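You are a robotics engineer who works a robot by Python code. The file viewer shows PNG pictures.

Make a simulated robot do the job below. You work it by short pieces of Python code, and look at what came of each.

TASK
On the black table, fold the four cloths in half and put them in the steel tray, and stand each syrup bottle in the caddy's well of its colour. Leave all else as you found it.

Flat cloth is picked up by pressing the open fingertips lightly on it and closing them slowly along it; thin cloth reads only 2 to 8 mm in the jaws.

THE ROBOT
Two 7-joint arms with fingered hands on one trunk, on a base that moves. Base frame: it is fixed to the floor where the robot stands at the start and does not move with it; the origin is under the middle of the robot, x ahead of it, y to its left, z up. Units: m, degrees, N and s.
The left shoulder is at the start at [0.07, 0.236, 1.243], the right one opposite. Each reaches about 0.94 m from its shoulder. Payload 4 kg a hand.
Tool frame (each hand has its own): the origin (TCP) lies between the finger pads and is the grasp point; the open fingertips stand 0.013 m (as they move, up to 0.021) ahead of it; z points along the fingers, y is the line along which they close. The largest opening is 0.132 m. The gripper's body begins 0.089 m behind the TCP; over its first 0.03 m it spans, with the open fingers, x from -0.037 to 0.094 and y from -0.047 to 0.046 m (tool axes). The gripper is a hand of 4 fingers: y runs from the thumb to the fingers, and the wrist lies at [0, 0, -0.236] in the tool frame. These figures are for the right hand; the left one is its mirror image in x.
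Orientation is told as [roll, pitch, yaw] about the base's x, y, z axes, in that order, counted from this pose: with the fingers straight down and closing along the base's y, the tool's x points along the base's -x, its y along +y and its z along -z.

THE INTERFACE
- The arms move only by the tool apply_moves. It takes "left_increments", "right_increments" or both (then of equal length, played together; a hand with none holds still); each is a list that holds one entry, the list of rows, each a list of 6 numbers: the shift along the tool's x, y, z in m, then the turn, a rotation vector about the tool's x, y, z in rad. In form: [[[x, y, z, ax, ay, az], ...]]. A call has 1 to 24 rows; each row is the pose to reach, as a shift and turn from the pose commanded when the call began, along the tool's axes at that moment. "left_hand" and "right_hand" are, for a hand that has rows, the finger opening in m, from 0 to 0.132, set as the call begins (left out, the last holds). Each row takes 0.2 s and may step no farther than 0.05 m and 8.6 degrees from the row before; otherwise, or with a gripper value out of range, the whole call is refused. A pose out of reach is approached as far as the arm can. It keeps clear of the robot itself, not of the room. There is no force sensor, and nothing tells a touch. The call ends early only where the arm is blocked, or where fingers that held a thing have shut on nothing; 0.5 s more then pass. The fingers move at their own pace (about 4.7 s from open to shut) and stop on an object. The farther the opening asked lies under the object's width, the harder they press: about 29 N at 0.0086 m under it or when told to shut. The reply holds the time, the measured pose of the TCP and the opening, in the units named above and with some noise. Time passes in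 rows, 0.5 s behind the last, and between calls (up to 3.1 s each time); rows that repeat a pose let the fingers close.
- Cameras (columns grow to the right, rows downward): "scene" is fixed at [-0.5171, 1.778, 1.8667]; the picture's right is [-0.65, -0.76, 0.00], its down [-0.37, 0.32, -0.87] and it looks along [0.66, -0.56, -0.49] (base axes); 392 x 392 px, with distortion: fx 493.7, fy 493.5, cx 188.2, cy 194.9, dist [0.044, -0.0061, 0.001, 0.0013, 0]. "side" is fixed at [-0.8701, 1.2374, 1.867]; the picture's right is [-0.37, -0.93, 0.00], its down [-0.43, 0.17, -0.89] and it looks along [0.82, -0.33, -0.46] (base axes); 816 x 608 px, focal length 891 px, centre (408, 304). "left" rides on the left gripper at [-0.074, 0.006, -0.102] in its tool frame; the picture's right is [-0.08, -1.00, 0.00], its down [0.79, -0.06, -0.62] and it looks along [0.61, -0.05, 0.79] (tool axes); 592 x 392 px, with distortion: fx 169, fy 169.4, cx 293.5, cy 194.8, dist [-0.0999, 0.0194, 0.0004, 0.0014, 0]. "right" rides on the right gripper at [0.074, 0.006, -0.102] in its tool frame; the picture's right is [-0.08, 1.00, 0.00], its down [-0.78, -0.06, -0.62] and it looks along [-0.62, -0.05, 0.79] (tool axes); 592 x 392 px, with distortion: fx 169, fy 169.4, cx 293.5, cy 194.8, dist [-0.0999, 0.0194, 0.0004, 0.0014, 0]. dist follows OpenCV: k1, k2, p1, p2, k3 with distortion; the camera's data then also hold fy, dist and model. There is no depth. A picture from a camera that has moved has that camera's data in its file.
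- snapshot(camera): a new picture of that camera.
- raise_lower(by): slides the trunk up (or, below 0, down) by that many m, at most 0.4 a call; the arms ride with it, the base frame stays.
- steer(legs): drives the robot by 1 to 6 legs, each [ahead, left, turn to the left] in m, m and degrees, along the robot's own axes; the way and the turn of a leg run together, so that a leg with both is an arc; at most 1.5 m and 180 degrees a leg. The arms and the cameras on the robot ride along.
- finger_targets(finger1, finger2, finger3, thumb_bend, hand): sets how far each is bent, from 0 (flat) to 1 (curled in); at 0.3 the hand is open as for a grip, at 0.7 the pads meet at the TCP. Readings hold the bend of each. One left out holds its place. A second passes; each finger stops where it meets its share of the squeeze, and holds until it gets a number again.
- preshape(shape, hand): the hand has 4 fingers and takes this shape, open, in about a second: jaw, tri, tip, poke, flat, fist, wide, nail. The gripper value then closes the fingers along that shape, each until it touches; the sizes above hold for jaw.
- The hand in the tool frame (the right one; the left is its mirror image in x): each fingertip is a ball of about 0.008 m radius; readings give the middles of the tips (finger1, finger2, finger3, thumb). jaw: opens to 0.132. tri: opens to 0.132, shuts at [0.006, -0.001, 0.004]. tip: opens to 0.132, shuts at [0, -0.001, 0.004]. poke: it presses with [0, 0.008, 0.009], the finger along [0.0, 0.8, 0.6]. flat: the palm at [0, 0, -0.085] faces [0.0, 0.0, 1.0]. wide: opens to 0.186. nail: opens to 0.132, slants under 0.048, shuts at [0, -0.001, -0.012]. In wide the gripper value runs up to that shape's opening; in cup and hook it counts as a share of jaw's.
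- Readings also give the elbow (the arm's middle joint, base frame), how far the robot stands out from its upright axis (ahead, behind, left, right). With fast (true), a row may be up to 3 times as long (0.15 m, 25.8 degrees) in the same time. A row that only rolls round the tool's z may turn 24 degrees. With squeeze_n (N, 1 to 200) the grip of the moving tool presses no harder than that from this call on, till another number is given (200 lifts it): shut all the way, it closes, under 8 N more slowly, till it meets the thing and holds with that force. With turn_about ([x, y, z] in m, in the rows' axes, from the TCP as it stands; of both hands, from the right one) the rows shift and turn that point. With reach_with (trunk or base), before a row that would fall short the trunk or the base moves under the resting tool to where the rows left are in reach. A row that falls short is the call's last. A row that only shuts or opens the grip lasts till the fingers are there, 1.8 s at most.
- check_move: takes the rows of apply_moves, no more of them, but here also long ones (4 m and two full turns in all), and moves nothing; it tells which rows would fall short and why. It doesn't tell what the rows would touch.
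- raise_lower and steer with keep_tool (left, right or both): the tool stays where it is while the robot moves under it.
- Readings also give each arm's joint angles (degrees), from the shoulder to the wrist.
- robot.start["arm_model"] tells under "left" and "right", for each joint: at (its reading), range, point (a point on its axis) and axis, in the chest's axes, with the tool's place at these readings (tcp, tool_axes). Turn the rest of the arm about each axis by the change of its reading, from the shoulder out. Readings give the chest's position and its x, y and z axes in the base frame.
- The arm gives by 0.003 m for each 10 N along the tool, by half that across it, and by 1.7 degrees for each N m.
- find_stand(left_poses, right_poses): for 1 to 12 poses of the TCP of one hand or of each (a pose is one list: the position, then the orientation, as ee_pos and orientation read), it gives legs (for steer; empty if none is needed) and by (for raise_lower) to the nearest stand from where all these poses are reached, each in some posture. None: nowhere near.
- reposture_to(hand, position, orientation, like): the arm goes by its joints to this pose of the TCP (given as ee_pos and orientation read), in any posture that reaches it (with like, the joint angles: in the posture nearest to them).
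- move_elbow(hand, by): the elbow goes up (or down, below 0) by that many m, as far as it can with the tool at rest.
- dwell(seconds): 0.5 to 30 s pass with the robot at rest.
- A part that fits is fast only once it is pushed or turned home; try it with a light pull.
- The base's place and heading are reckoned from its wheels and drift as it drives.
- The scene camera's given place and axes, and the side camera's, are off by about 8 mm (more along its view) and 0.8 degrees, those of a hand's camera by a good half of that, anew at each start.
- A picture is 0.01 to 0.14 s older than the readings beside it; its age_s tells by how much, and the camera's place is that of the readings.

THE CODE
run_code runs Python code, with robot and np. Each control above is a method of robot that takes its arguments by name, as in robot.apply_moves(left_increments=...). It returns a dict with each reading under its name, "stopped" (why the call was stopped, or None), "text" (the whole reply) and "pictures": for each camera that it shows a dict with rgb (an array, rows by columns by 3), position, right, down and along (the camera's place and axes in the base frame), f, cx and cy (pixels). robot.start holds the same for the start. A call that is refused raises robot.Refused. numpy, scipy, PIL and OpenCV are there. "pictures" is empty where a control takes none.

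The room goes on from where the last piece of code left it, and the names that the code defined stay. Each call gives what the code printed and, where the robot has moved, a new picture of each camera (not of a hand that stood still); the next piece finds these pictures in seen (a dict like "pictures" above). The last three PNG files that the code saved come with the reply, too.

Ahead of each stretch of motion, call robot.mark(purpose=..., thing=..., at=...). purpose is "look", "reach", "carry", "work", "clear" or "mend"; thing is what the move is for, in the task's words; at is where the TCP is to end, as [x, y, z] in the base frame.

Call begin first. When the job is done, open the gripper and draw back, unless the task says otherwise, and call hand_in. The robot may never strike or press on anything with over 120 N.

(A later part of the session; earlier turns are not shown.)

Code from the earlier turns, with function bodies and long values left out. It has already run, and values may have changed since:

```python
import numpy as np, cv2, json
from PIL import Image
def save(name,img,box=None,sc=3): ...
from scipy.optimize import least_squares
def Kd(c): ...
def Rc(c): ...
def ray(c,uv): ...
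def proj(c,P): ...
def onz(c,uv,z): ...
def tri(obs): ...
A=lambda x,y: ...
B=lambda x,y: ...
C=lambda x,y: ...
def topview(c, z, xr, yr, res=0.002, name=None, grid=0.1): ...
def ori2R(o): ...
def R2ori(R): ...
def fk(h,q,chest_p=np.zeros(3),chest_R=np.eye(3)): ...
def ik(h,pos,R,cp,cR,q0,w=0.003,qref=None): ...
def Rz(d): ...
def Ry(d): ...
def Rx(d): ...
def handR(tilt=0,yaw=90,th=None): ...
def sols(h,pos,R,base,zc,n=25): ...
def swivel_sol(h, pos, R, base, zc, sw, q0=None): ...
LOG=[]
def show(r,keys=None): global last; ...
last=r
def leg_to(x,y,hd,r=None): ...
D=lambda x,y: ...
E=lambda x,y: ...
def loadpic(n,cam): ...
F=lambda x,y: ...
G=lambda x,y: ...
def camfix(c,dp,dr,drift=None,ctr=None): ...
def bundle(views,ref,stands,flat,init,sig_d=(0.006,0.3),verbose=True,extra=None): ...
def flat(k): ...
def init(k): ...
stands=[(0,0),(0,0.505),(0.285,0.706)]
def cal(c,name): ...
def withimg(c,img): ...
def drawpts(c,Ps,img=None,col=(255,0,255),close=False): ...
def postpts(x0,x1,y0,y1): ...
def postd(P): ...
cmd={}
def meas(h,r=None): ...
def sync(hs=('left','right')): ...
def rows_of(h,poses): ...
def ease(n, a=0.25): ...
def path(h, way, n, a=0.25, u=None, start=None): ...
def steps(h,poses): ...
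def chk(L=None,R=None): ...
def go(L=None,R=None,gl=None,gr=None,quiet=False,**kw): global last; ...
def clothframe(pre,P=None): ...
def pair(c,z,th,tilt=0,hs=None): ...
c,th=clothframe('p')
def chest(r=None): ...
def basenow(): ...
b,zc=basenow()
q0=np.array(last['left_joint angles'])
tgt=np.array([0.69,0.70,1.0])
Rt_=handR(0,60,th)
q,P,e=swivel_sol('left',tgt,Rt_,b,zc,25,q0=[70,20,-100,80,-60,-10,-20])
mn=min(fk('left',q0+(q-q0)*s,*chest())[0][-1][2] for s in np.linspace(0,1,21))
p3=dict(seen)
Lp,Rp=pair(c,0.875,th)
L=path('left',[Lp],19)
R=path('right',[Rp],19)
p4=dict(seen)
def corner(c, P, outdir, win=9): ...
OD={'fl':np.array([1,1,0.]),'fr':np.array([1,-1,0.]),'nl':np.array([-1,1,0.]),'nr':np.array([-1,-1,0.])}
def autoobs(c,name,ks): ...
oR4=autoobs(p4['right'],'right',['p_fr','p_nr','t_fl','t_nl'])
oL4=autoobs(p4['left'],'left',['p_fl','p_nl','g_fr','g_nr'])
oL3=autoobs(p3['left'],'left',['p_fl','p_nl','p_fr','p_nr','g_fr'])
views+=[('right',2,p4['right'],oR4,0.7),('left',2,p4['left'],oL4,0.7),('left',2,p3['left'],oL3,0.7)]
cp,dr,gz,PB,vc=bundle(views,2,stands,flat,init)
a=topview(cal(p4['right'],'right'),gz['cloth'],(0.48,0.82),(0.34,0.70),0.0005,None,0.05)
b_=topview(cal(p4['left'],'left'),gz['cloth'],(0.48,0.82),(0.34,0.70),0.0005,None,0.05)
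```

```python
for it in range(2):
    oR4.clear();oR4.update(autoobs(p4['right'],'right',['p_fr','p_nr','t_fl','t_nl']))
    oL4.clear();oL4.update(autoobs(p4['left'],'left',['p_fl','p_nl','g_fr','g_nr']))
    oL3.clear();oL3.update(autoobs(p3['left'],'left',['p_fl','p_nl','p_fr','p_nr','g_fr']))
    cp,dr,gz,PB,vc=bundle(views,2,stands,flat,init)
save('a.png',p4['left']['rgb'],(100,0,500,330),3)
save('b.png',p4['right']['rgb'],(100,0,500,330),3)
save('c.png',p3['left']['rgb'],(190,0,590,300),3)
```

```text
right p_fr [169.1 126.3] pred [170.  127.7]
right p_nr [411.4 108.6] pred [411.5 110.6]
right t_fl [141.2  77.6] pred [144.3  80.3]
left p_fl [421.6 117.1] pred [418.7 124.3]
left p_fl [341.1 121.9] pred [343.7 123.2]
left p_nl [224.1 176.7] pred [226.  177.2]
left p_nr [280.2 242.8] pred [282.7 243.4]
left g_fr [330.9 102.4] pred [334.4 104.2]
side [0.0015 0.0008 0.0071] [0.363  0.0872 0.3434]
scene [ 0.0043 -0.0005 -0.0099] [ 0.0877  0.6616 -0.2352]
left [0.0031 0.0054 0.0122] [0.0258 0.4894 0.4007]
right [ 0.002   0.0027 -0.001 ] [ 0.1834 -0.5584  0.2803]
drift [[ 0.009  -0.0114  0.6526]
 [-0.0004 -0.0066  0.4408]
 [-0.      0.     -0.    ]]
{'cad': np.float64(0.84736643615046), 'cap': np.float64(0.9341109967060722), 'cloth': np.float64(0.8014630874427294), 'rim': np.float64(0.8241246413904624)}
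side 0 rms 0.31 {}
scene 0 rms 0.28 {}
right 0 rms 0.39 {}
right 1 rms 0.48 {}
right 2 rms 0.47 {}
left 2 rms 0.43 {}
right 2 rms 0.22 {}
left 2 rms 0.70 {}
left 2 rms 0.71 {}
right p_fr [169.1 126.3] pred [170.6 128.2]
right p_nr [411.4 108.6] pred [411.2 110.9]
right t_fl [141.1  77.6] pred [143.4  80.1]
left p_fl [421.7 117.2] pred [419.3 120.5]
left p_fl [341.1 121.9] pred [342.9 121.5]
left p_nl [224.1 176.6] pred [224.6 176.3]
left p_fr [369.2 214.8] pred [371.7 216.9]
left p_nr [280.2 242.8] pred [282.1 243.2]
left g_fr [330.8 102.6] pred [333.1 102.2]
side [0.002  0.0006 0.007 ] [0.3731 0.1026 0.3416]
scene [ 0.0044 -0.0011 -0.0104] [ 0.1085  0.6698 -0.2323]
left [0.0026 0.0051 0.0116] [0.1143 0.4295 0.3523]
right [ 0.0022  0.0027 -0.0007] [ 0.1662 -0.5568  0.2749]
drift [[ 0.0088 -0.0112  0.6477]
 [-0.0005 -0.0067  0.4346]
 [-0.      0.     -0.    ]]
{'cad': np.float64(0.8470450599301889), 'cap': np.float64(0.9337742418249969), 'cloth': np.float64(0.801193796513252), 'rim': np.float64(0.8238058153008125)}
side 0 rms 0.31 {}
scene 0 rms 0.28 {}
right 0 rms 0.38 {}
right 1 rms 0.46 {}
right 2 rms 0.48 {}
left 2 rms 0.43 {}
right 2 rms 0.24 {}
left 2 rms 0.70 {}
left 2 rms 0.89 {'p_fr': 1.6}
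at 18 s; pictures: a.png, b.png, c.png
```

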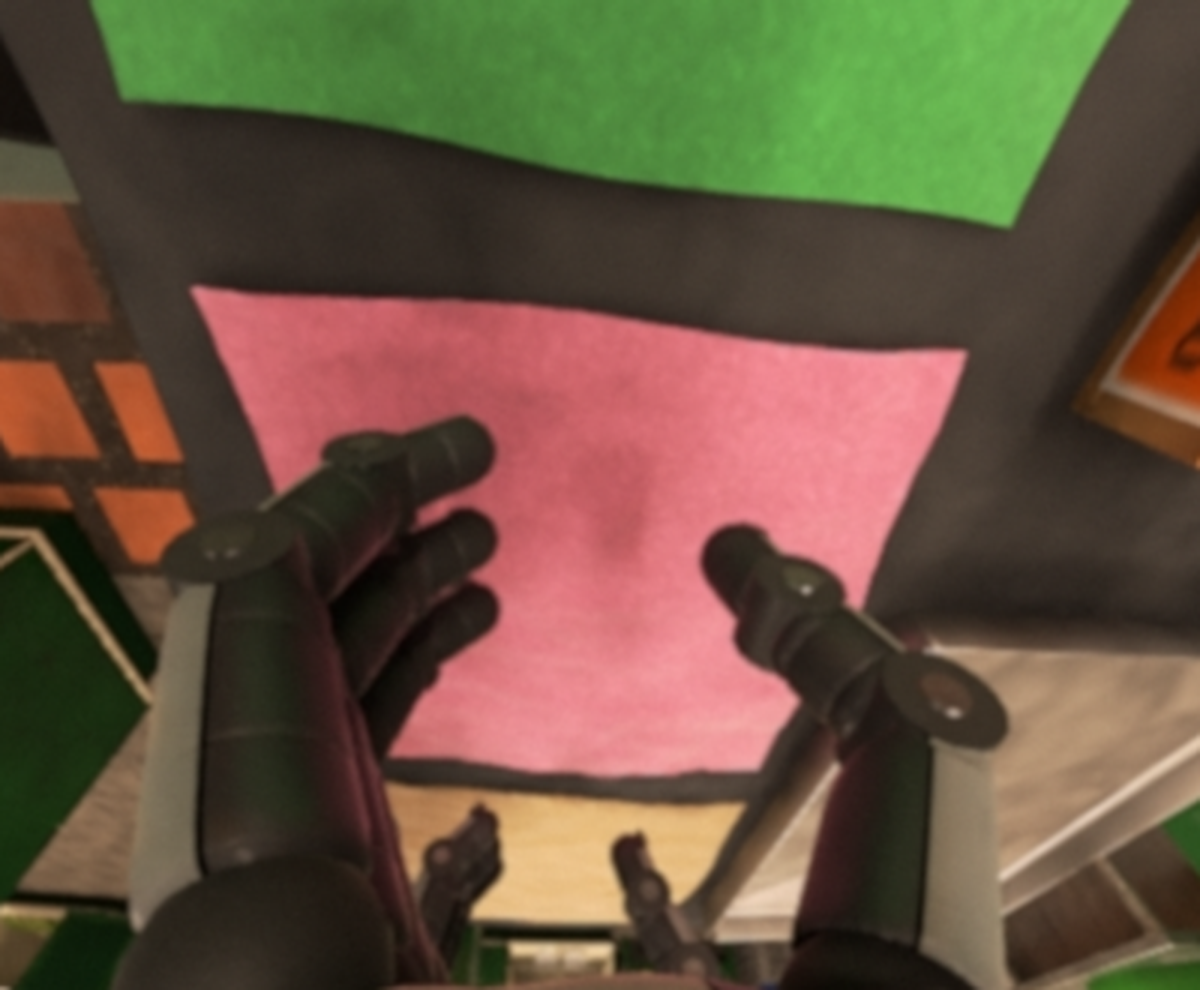

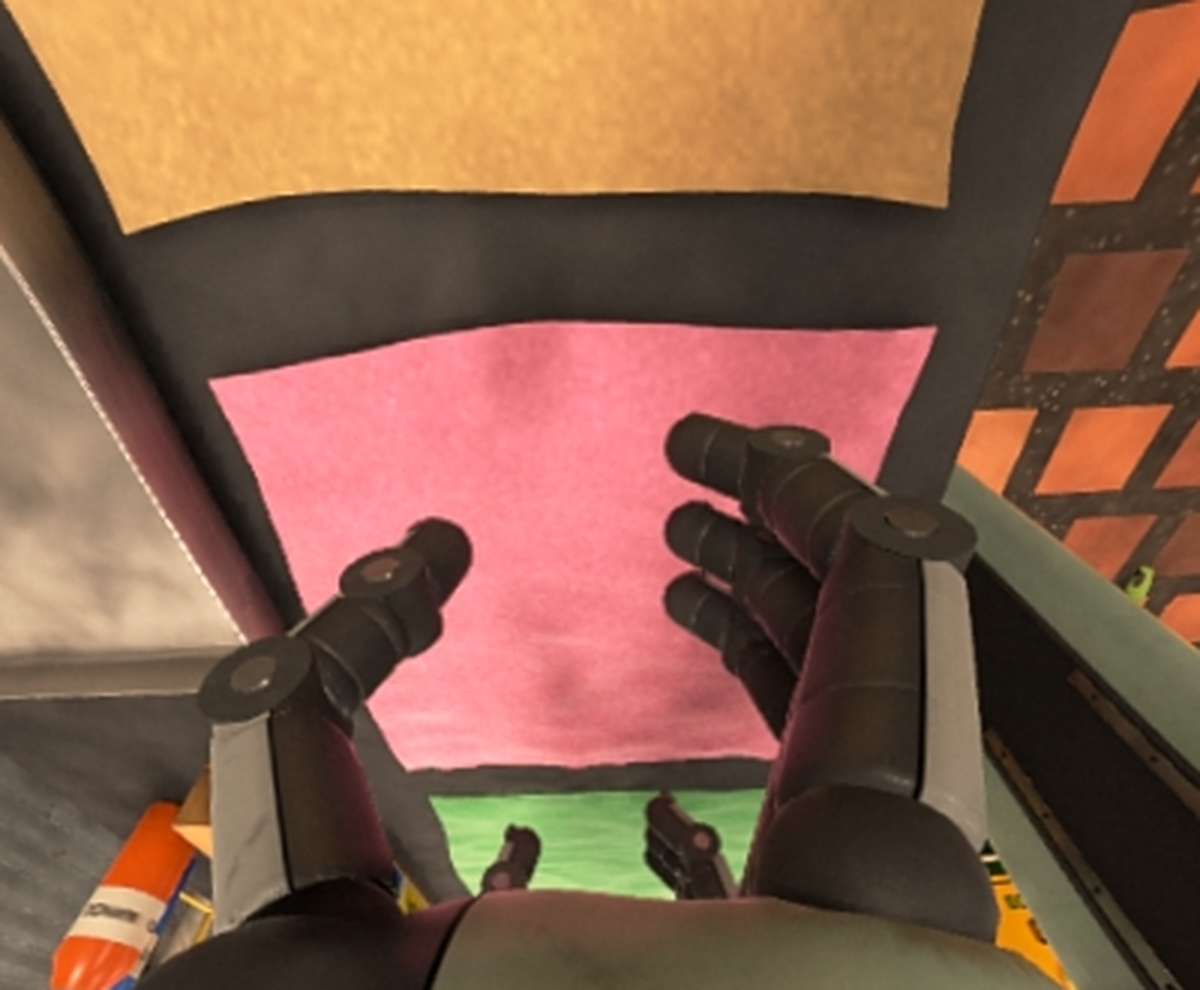

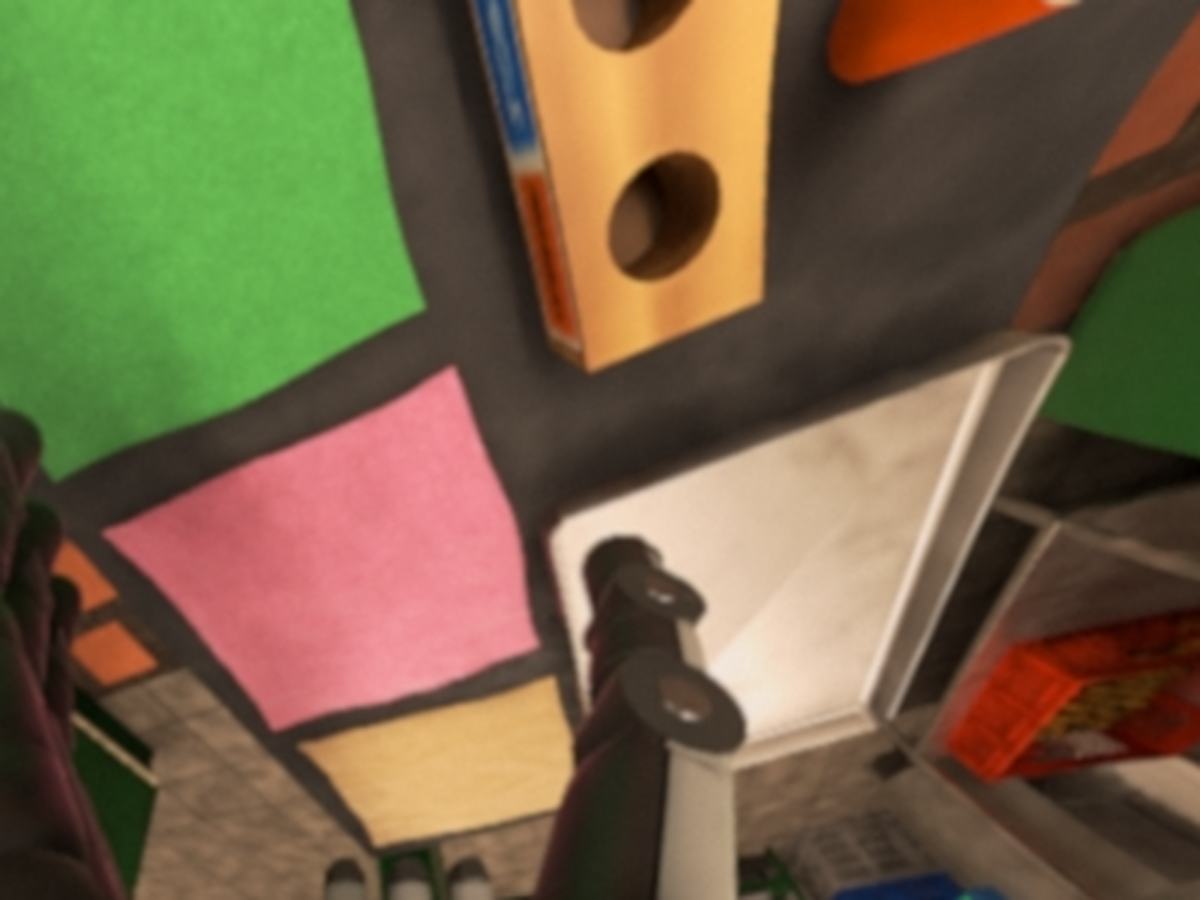

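```python
H_=lambda x,y:(100+x/3-.5,y/3-.5)
J_=lambda x,y:(190+x/3-.5,y/3-.5)
oL4.clear();oL4.update({'p_nl':H_(189,285),'p_fl':H_(969,350),'g_nr':H_(123,101),'g_fr':H_(1013,229),'p_fr':H_(758,771)})
oR4.clear();oR4.update({'p_fr':H_(207,380),'p_nr':H_(938,325),'t_fl':H_(125,236),'t_nl':H_(947,209),'p_fl':H_(408,771),'g_fr':H_(429,796)})
oL3.clear();oL3.update({'g_fr':J_(427,309),'p_fl':J_(455,365),'p_nl':J_(103,531),'p_nr':J_(274,732),'p_fr':J_(540,648),'t_nl':J_(297,746),'t_fl':J_(556,675),'t_nr':J_(375,848),'well6':J_(664,216),'cad_nr':J_(589,373),'cad_fr':J_(764,300),'tray_fl':J_(1067,340)})
r4=LOG[-1]
tipobs={'left':[H_(464,448),H_(468,539),H_(470,612),H_(733,557)],'right':[H_(697,445),H_(695,533),H_(692,602),H_(440,549)]}
def tool2cam(h,c,r):
    p,R=meas(h,r);return p,R
for h in('left','right'):
    p,R=meas(h,r4);T=np.array(r4[h+'_fingertips'])@R.T+p
    print(h,proj(p4[h],T).round(1),np.round(tipobs[h],1),proj(cal(p4[h],h),T).round(1),sep='\n')
```

```text
left
[[249.3 154.4]
 [251.1 183.4]
 [253.9 205.8]
 [338.9 190.1]]
[[254.2 148.8]
 [255.5 179.2]
 [256.2 203.5]
 [343.8 185.2]]
[[242.  141.3]
 [244.8 174.4]
 [248.5 199.6]
 [341.  182.4]]
right
[[339.9 155.5]
 [337.4 183.3]
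 [335.6 206.3]
 [250.2 190.1]]
[[331.8 147.8]
 [331.2 177.2]
 [330.2 200.2]
 [246.2 182.5]]
[[334.9 151.7]
 [332.7 179.6]
 [331.1 202.8]
 [246.1 186. ]]
at 18 s; pictures: none, as the robot has not moved
```

```python
TIPC=[]
for h in('left','right'):
    p,R=meas(h,r4);TIPC.append((h,p4[h],np.array(r4[h+'_fingertips'])@R.T+p,np.array(tipobs[h])))
def bundle(views,ref,stands,flat,init,sig_d=(0.006,0.3),verbose=True,sv=(0.0028,0.004)):
    names=sorted({k for v in views for k in v[3] if sum(k in w[3] for w in views)>=2 or flat(k)})
    cams=['side','scene','left','right'];ns=len(stands);groups=sorted({flat(k) for k in names if flat(k)})
    def unpack(x):
        cp={c:x[i*6:i*6+6] for i,c in enumerate(cams)};o=24
        dr=x[o:o+3*ns].reshape(ns,3);o+=3*ns
        vp=x[o:o+6*len(views)].reshape(-1,6);o+=6*len(views)
        gz=dict(zip(groups,x[o:o+len(groups)]));o+=len(groups)
        return cp,dr,vp,gz,dict(zip(names,x[o:].reshape(-1,3)))
    def vcam(i,cp,dr,vp):
        cn,st,c,ob,sg=views[i]
        c=camfix(c,cp[cn][:3],cp[cn][3:]+vp[i][3:],dr[st],np.array([stands[st][0],stands[st][1],0]))
        c['position']=c['position']+vp[i][:3];return c
    def f(x):
        cp,dr,vp,gz,P=unpack(x);out=[]
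        for i,(cn,st,c,ob,sg) in enumerate(views):
            ks=[k for k in ob if k in P]
            out.append(((proj(vcam(i,cp,dr,vp),[P[k] for k in ks])-np.array([ob[k] for k in ks]))/sg).ravel())
            out.append(vp[i][:3]/sv[0]);out.append(vp[i][3:]/sv[1])
        for h,c,T,uv in TIPC: out.append(((proj(camfix(c,cp[h][:3],cp[h][3:]),T)-uv)/2.0).ravel())
        for c in cams:
            s=(0.007,0.012) if c in('side','scene') else (0.004,0.007)
            out+= [cp[c][:3]/s[0],cp[c][3:]/s[1]]
        out.append(dr[ref]/1e-5)
        for s in range(ns-1):
            d=dr[s+1]-dr[s];out.append(d/np.array([sig_d[0],sig_d[0],sig_d[1]]))
        out.append(np.array([(P[k][2]-gz[flat(k)])/0.0008 for k in names if flat(k)]))
        return np.concatenate(out)
    x0=np.r_[np.zeros(24+3*ns+6*len(views)),[np.mean([init(k)[2] for k in names if flat(k)==g]) for g in groups],np.array([init(k) for k in names]).ravel()]
    r=least_squares(f,x0,loss='soft_l1',f_scale=2,x_scale='jac')
    cp,dr,vp,gz,P=unpack(r.x)
    if verbose:
        for c in cams: print(c,cp[c][:3],np.degrees(cp[c][3:]))
        print('drift',dr.round(4).tolist());print({k:round(float(v),4) for k,v in gz.items()})
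        for i,(cn,st,c,ob,sg) in enumerate(views):
            cc=vcam(i,cp,dr,vp);e={k:round(float(np.linalg.norm(proj(cc,P[k])[0]-ob[k])),1) for k in ob if k in P}
            print(i,cn,st,'rms %.2f'%np.sqrt(np.mean(np.square(list(e.values())))),{k:v for k,v in e.items() if v>1.5},'off mm',(vp[i][:3]*1000).round(1),np.degrees(vp[i][3:]).round(2))
    return cp,dr,gz,P,[vcam(i,cp,dr,vp) for i in range(len(views))],vp
init=lambda k:PB[k]
cp,dr,gz,PB,vc,vp=bundle(views,2,stands,flat,init)
for k in PB:
    if k[0] in 'pt':print(k,PB[k])
```

```text
side [ 0.0025 -0.0028  0.0062] [0.3124 0.1127 0.168 ]
scene [ 0.0011 -0.0069 -0.012 ] [ 0.1402  0.5944 -0.3559]
left [-0.0021  0.0026  0.0044] [ 0.2116  0.4991 -0.1967]
right [ 0.0038  0.0045 -0.0021] [ 0.3179 -0.269  -0.0321]
drift [[0.0019, -0.0042, 0.4601], [-0.0019, -0.0019, 0.3158], [-0.0, -0.0, -0.0]]
{'cad': 0.8493, 'cap': 0.9365, 'cloth': 0.8034, 'rim': 0.8262}
0 side 0 rms 0.33 {} off mm [ 0.8 -0.7 -0. ] [0.03 0.01 0.02]
1 scene 0 rms 0.29 {} off mm [-0.7  0.4  1.6] [ 0.02  0.06 -0.04]
2 right 0 rms 0.41 {} off mm [ 0.7 -0.1  0. ] [-0.    0.02 -0.06]
3 right 1 rms 0.46 {} off mm [-1.2  0.1  0.6] [-0.11 -0.07  0.05]
4 right 2 rms 0.35 {} off mm [-4.5  3.5 -0.3] [-0.04 -0.04 -0.03]
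5 left 2 rms 0.50 {} off mm [ 0.1  1.  -2.3] [-0.02  0.24  0.29]
6 right 2 rms 0.35 {} off mm [-1.4  4.4 -0.5] [ 0.22 -0.    0.03]
7 left 2 rms 0.57 {} off mm [ 2.2 -4.8  0.4] [ 0.27  0.04 -0.12]
8 left 2 rms 0.51 {} off mm [ 3.7 -4.1  0.3] [-0.1  -0.21 -0.21]
p_fl [0.763  0.6616 0.8031]
p_fr [0.7808 0.4116 0.8034]
p_nl [0.5104 0.6466 0.8038]
p_nr [0.5283 0.3966 0.8042]
purple [0.9797 0.9034 0.9365]
t_fl [0.7896 0.3662 0.803 ]
t_fr [0.7894 0.1143 0.8035]
t_nl [0.5371 0.364  0.8036]
t_nr [0.5408 0.113  0.8036]
tab_nl [0.4398 1.2599 0.7984]
tab_nr [0.5204 0.0627 0.7947]
tray_fl [1.077  0.564  0.8263]
tray_fr [1.1028 0.1757 0.8263]
tray_nl [0.799  0.547  0.8261]
tray_nr [0.8259 0.1526 0.8262]
at 18 s; pictures: none, as the robot has not moved
```

```python
R_=handR(0,90,4.0)
Lt=(np.array([0.639,0.626,0.813]),R_);Rt=(np.array([0.655,0.4325,0.813]),R_)
def down(h,T,n=8):
    return path(h,[(T[0]+[0,0,0.012],T[1]),T],n,u=np.array([0,0.68,1]))
robot.mark(purpose='reach',thing='pink cloth',at=[0.647,0.529,0.813])
r=go(down('left',Lt),down('right',Rt))
```

```text
left pos [0.6395 0.6259 0.8136] err mm [ 0.5 -0.1  0.6] ang [ 0.1 -0.1  0.2] w 0.0496 
    q [82.5, 17.2, -125.3, 112.1, -57.0, -20.3, 31.0] elb [0.786, 0.8138, 1.2799] 
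    bend [0.55, 0.55, 0.55, 0.55] tips [[-0.0237, 0.0328, 0.0048], [0.0003, 0.0333, 0.0049], [0.0233, 0.0327, 0.005], [0.0006, -0.0347, 0.0037]]
right pos [0.6535 0.4326 0.8142] err mm [-1.5  0.1  1.2] ang [-0.1 -0.  -0.1] w 0.0498 
    q [85.5, 16.6, -125.3, 97.1, -54.1, -8.8, -40.5] elb [0.519, 0.2502, 1.297] 
    bend [0.55, 0.55, 0.55, 0.55] tips [[0.0229, 0.0329, 0.0048], [-0.0002, 0.033, 0.0051], [-0.0234, 0.0332, 0.0047], [-0.0003, -0.0344, 0.0039]]
chest [0.2899, 0.7038, 1.3415] clock 20.2
at 20 s; pictures: scene, right, left, side
```

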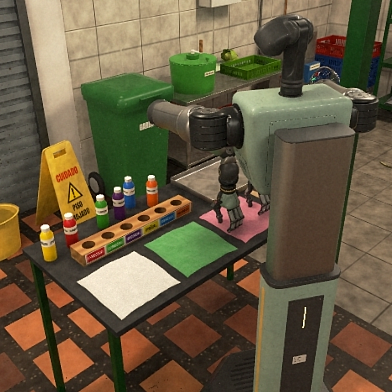

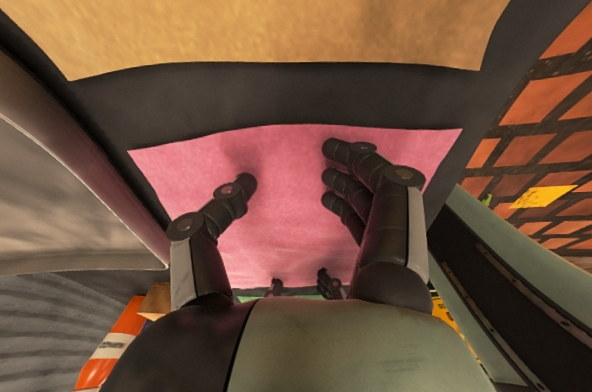

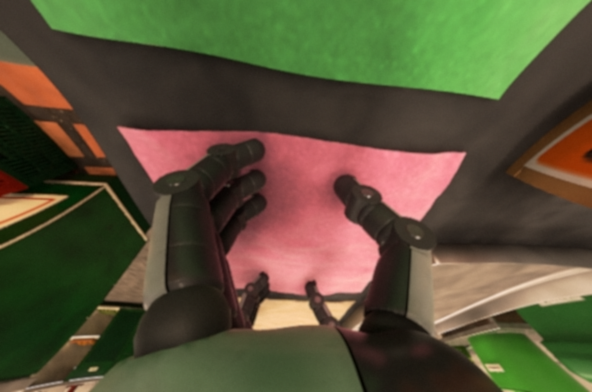

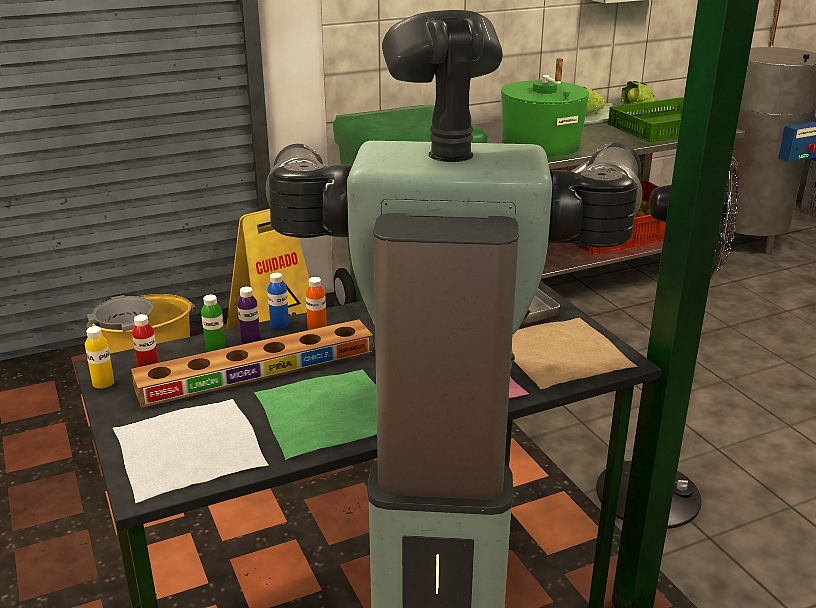

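```python
p5=dict(seen);r5=last
def locate(c,name,obs):
    # shift of the camera (base axes) that best explains the seen points
    cc=cal(c,name);ks=list(obs)
    def f(d):
        c2=dict(cc);c2['position']=cc['position']+d
        return (proj(c2,[PB[k] for k in ks])-np.array([obs[k] for k in ks])).ravel()
    s=least_squares(f,np.zeros(3));return s.x,s.fun
def autoobs(c,name,ks,off=np.zeros(3),win=12):
    cc=cal(c,name);cc['position']=cc['position']+off;o={}
    for k in ks:
        u=corner(cc,PB[k],OD[k[2:]],win)
        if u is not None: o[k]=u;print(name,k,np.round(u,1),'pred',proj(cc,PB[k])[0].round(1))
    return o
oR5=autoobs(p5['right'],'right',['p_fr','p_nr','t_fl','t_nl'],vp[6][:3])
oL5=autoobs(p5['left'],'left',['p_fl','p_nl','g_fr','g_nr'],vp[7][:3])
print(locate(p5['right'],'right',oR5));print(locate(p5['left'],'left',oL5))
save('a.png',p5['left']['rgb'],(190,110,410,330),5)
save('b.png',p5['right']['rgb'],(190,110,410,330),5)
```

```text
right p_fr [126.6 150.6] pred [126.2 151.9]
right p_nr [461.9 128.6] pred [459.9 128.7]
right t_fl [70.2 80.8] pred [69.4 84.2]
right t_nl [478.2  70.4] pred [475.7  74. ]
left p_fl [465.4 152.4] pred [465.8 153.2]
left p_nl [117.1 126.6] pred [115.5 125.2]
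left g_fr [496.1  99.1] pred [497.3 100.8]
left g_nr [62.9 31.1] pred [51.4 28.4]
(array([-0.0003,  0.0056, -0.0002]), array([ 0.3127, -0.4158, -0.0058, -1.6807, -0.4343,  0.7714,  0.2572,  0.9831]))
(array([ 0.0008, -0.0048,  0.0024]), array([-0.1879, -0.0218,  2.727 , -1.9928, -0.0747,  1.7297, -1.4695,  0.3765]))
at 20 s; pictures: a.png, b.png
```

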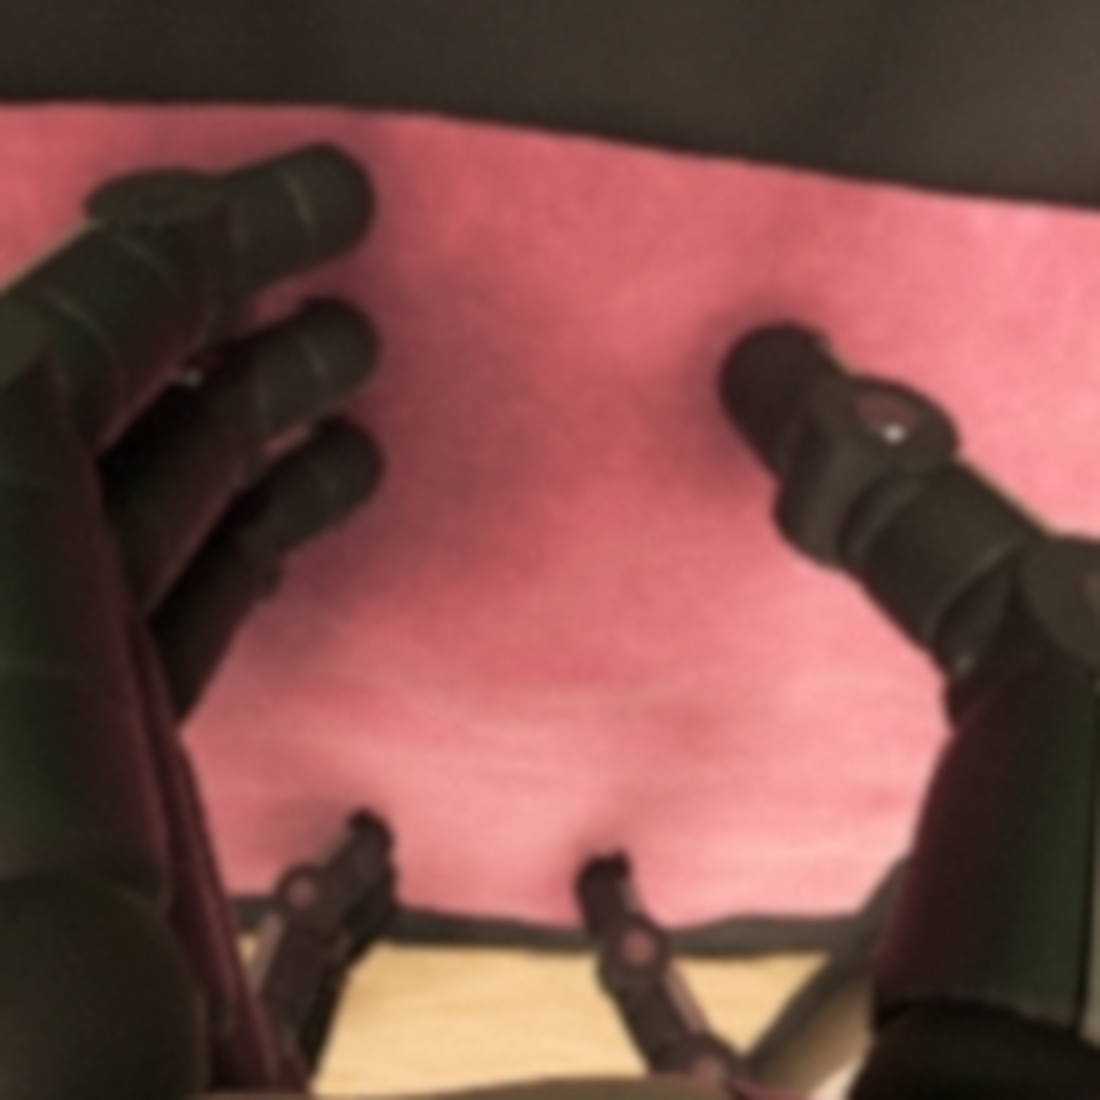

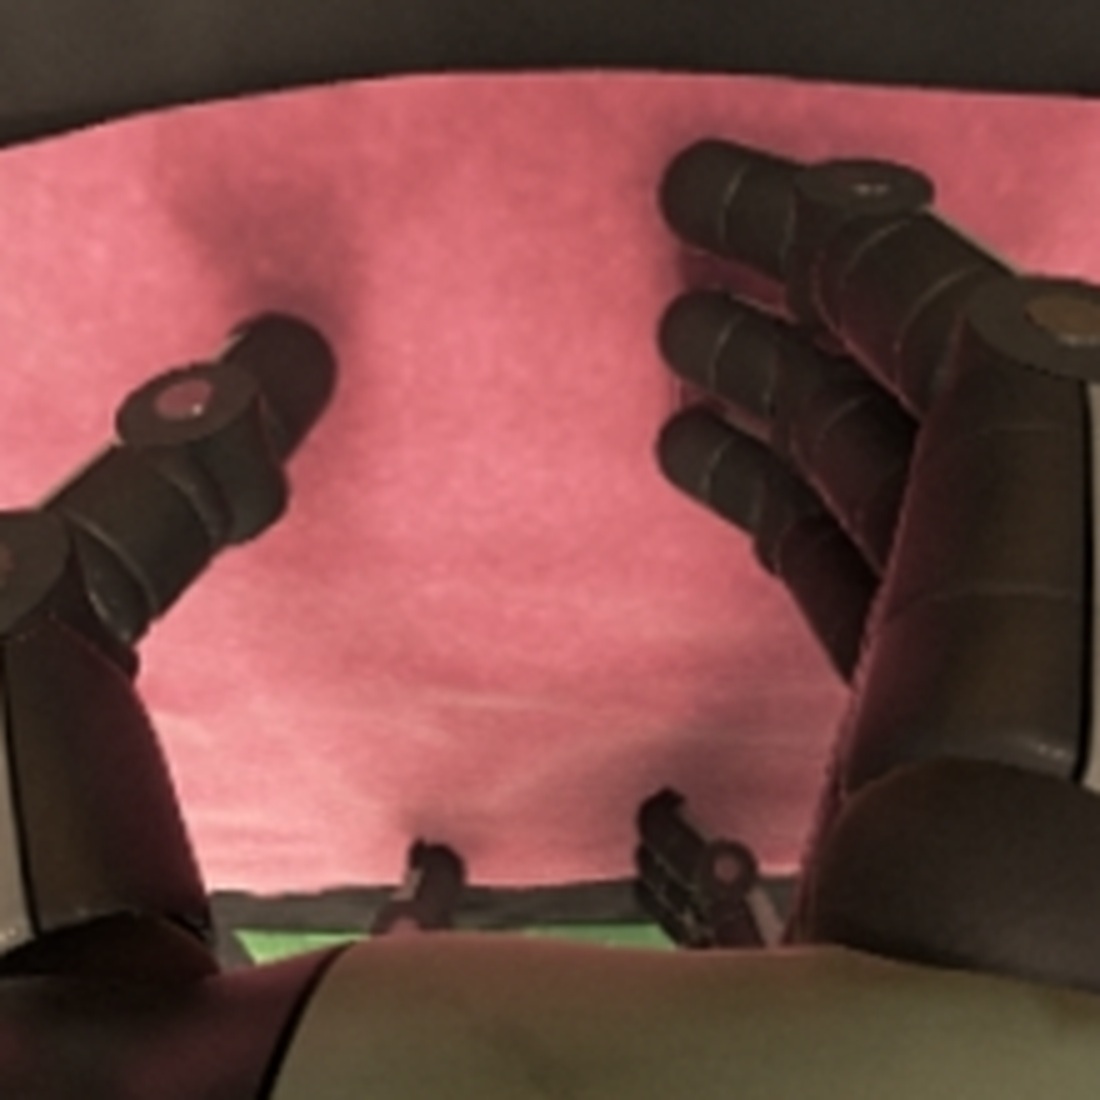

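```python
def shift(h,d,n=1,a=0.25):
    p,R=cmd[h];return path(h,[(p+np.array(d),R)],n,a)
robot.mark(purpose='reach',thing='pink cloth',at=[0.647,0.529,0.81])
r=go(shift('left',[0,0,-0.0035],2),shift('right',[0,0,-0.0035],2))
```

```text
left pos [0.6391 0.6258 0.8129] err mm [ 0.1 -0.2  3.4] ang [0.1 0.1 0.1] w 0.0496 
    q [82.4, 17.3, -125.3, 111.8, -56.8, -20.1, 30.6] elb [0.786, 0.814, 1.2789] 
    bend [0.55, 0.56, 0.56, 0.55] tips [[-0.0227, 0.0329, 0.0051], [0.0, 0.0325, 0.0047], [0.0229, 0.0322, 0.0047], [0.0006, -0.0347, 0.0037]]
right pos [0.6537 0.4326 0.8137] err mm [-1.3  0.1  4.2] ang [-0.3 -0.  -0.1] w 0.05 
    q [85.4, 16.4, -125.3, 96.7, -54.2, -8.7, -40.6] elb [0.519, 0.251, 1.2969] 
    bend [0.55, 0.55, 0.55, 0.55] tips [[0.0229, 0.0329, 0.0048], [-0.0002, 0.033, 0.0051], [-0.0234, 0.0332, 0.0047], [-0.0003, -0.0344, 0.0039]]
chest [0.2889, 0.7042, 1.3418] clock 20.7
at 21 s; pictures: scene, side
```

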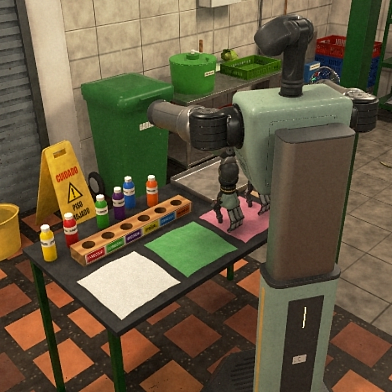

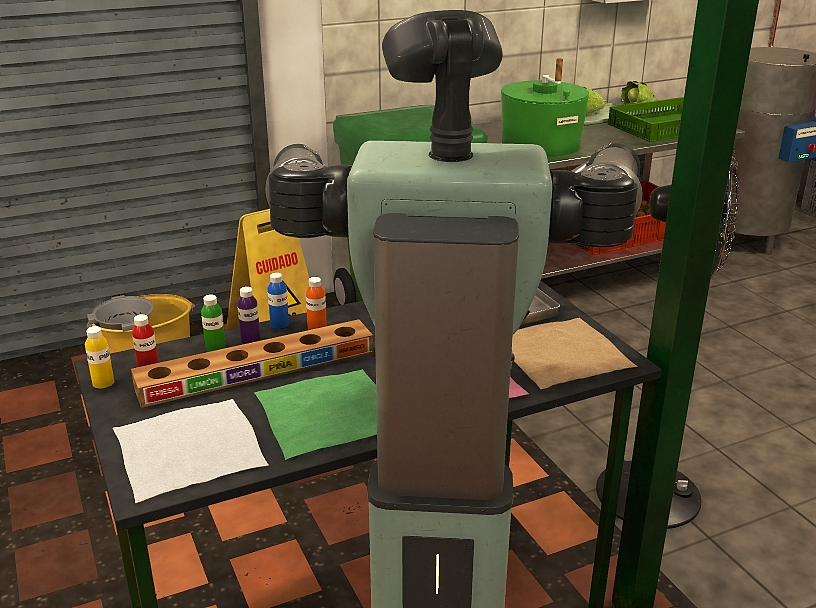

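```python
robot.mark(purpose='reach',thing='pink cloth',at=[0.647,0.529,0.81])
r=go([cmd['left']]*2,[cmd['right']]*2,0.0,0.0)
for h in('left','right'):
    s=robot.snapshot(camera=h)['pictures'][h];save(h+'.png',s['rgb'],(96,40,496,340),3)
```

```text
STOPPED stopped in row 2 (right hand): the held thing left the tool; the commanded pose is now the measured one
left pos [0.6399 0.6261 0.8123] err mm [0.9 0.1 2.8] ang [ 0.1 -0.2  0.2] w 0.0068 
    q [82.4, 17.3, -125.4, 111.8, -56.9, -20.3, 30.7] elb [0.786, 0.814, 1.2789] 
    bend [0.72, 0.62, 0.72, 0.78] tips [[-0.024, 0.007, 0.0], [-0.0001, 0.021, 0.0046], [0.0227, 0.0062, 0.0021], [-0.0007, 0.0047, -0.0028]]
right pos [0.654  0.4326 0.8146] err mm [-1.   0.1  5.1] ang [-0.1  0.1 -0.1] w 0.0 
    q [85.5, 16.5, -125.2, 96.8, -54.3, -8.6, -40.6] elb [0.519, 0.2501, 1.297] 
    bend [0.67, 0.66, 0.71, 0.7] tips [[0.023, 0.012, 0.006], [0.0001, 0.015, 0.0058], [-0.023, 0.0047, 0.0069], [-0.0001, 0.0001, 0.0027]]
chest [0.2893, 0.704, 1.3415] clock 24.1
at 24 s; pictures: scene, right, left, side, left.png, right.png
```

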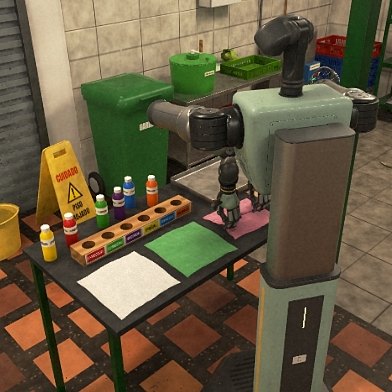

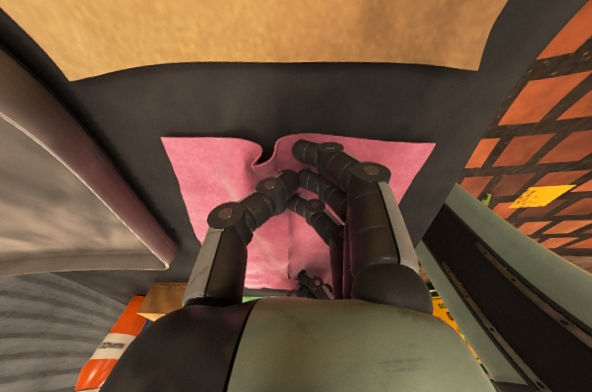

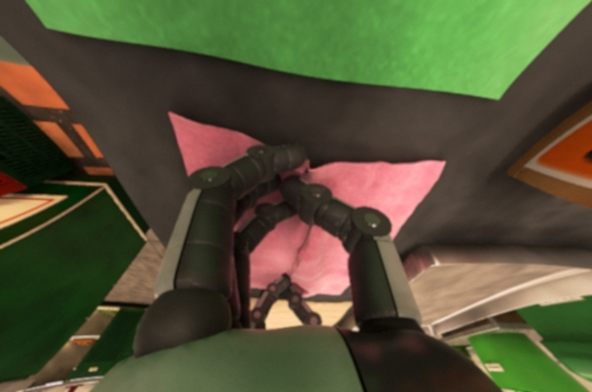

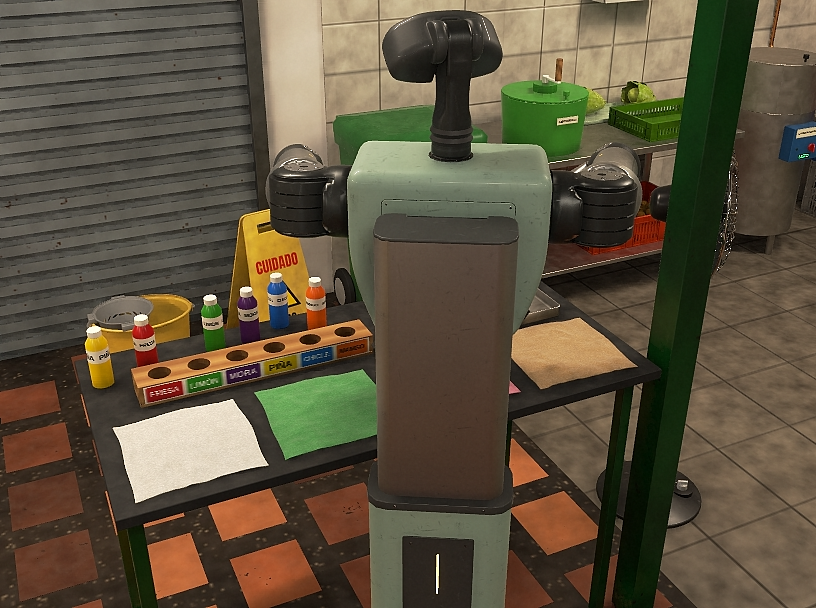

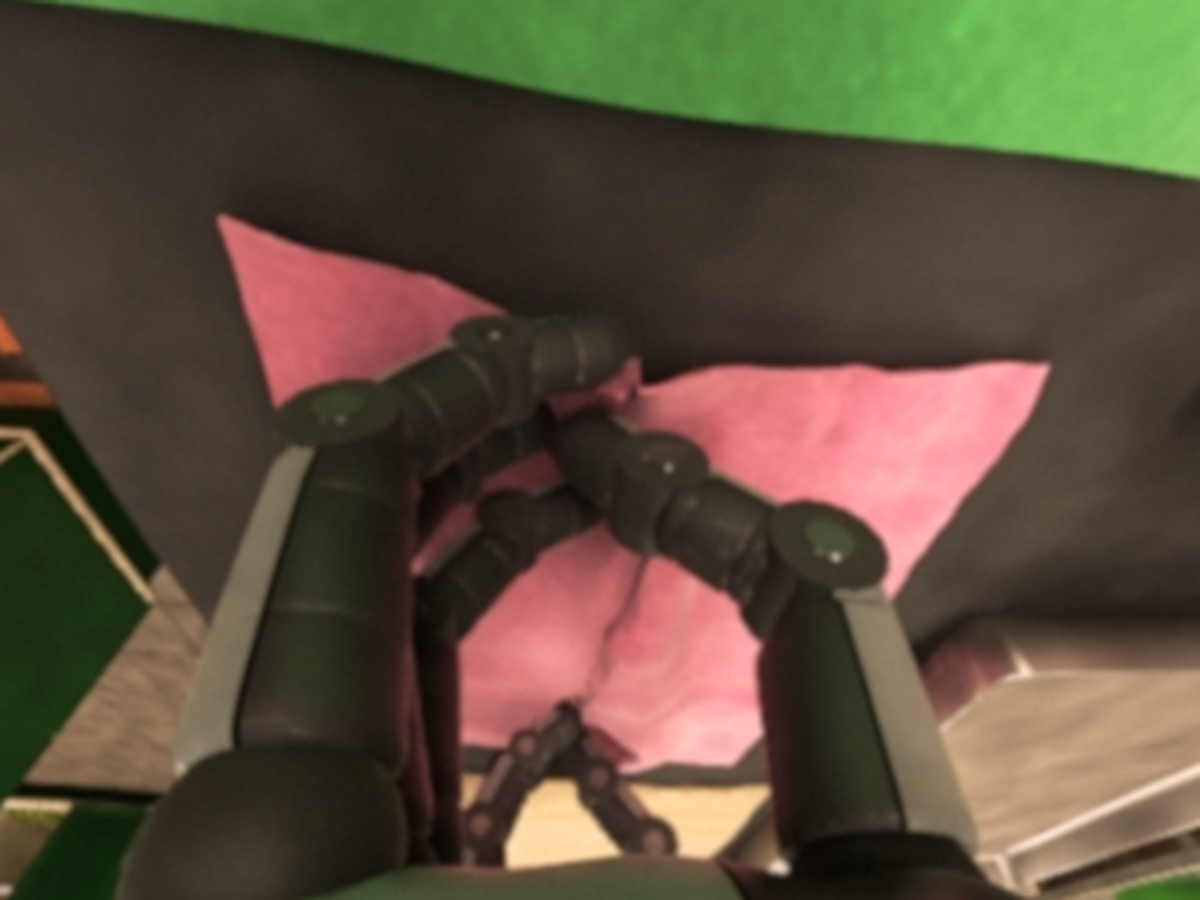

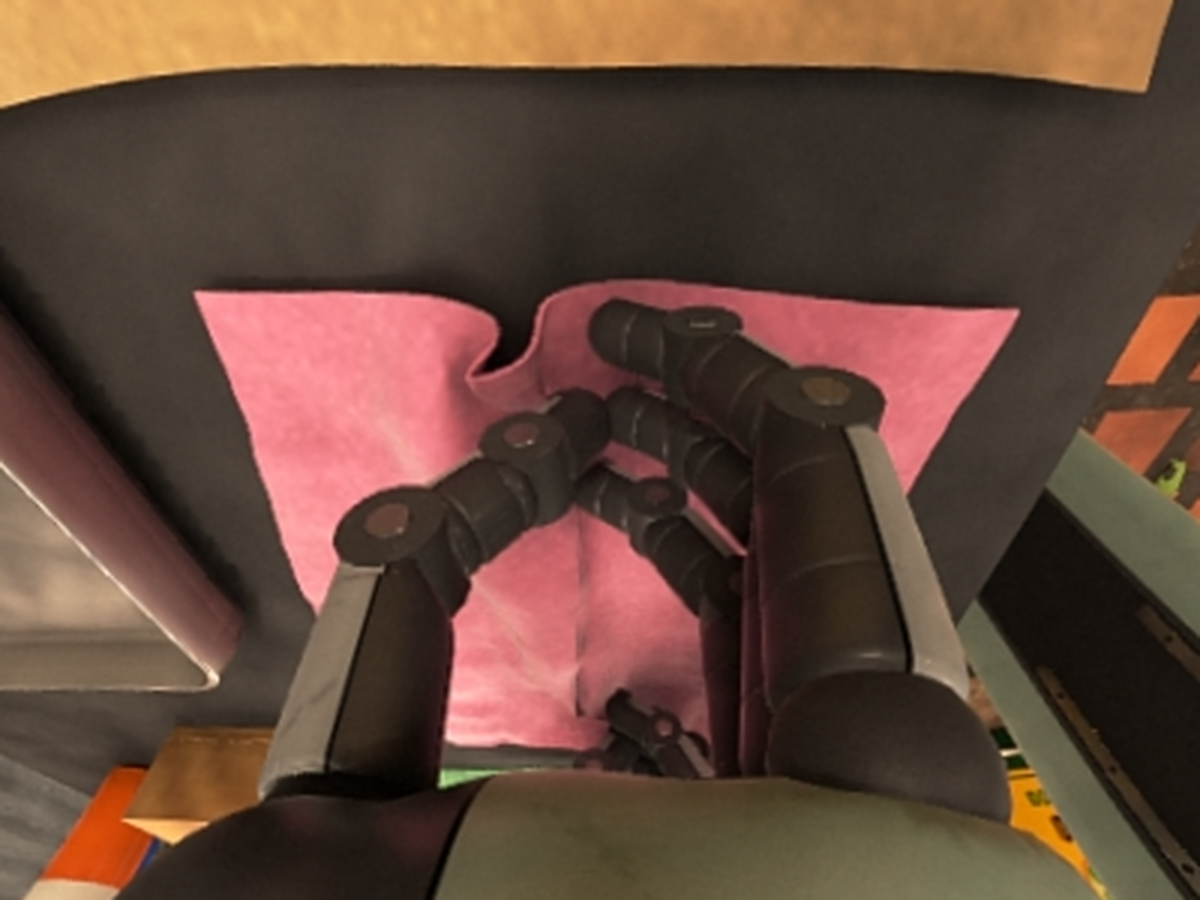

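```python
p6=dict(seen)
print(last['text'])
def avg(h,n=6):
    ims=[robot.snapshot(camera=h)['pictures'][h] for i in range(n)]
    c=dict(ims[-1]);c['rgb']=np.mean([i['rgb'] for i in ims],0).astype(np.uint8);return c
def gam(img,g=0.65): return (255*(img/255.)**g).astype(np.uint8)
aR=avg('right');aL=avg('left')
save('a.png',gam(aR['rgb']),(220,115,370,305),7)
save('b.png',gam(aL['rgb']),(225,125,375,315),7)
save('c.png',avg('scene')['rgb'],(185,170,285,250),10)
```

```text
clock: 24.1
left_ee_pos: [0.6399, 0.6261, 0.8123]
left_orientation: [-0.2, -0.1, 94.2]
left_grip_width: 0.0068
left_shape: jaw
left_bend: [0.72, 0.62, 0.72, 0.78]
left_fingertips: [[-0.024, 0.007, 0.0], [-0.0001, 0.021, 0.0046], [0.0227, 0.0062, 0.0021], [-0.0007, 0.0047, -0.0028]]
left_joint angles: [82.4, 17.3, -125.4, 111.8, -56.9, -20.3, 30.7]
left_elbow: [0.786, 0.814, 1.2789]
right_ee_pos: [0.654, 0.4326, 0.8146]
right_orientation: [0.1, 0.1, 93.9]
right_grip_width: 0.0
right_shape: jaw
right_bend: [0.67, 0.66, 0.71, 0.7]
right_fingertips: [[0.023, 0.012, 0.006], [0.0001, 0.015, 0.0058], [-0.023, 0.0047, 0.0069], [-0.0001, 0.0001, 0.0027]]
right_joint angles: [85.5, 16.5, -125.2, 96.8, -54.3, -8.6, -40.6]
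right_elbow: [0.519, 0.2501, 1.297]
left joints allow a turn about the tool's z of: [210.0, -150.0]
right joints allow a turn about the tool's z of: [230.0, -140.0]
trunk travel left (down, up): [-0.821, 0.119]
robot x, y, heading: [0.2847, 0.7063, -25.7]
stands out: [0.51, 0.29, 0.38, 0.38]
chest position: [0.2893, 0.704, 1.3415]
chest axes: [[0.9012, -0.4334, -0.003], [0.4334, 0.9012, 0.0001], [0.0027, -0.0014, 1.0]]
stopped in row 2 (right hand): the held thing left the tool; the commanded pose is now the measured one
at 24 s; pictures: a.png, b.png, c.png
```

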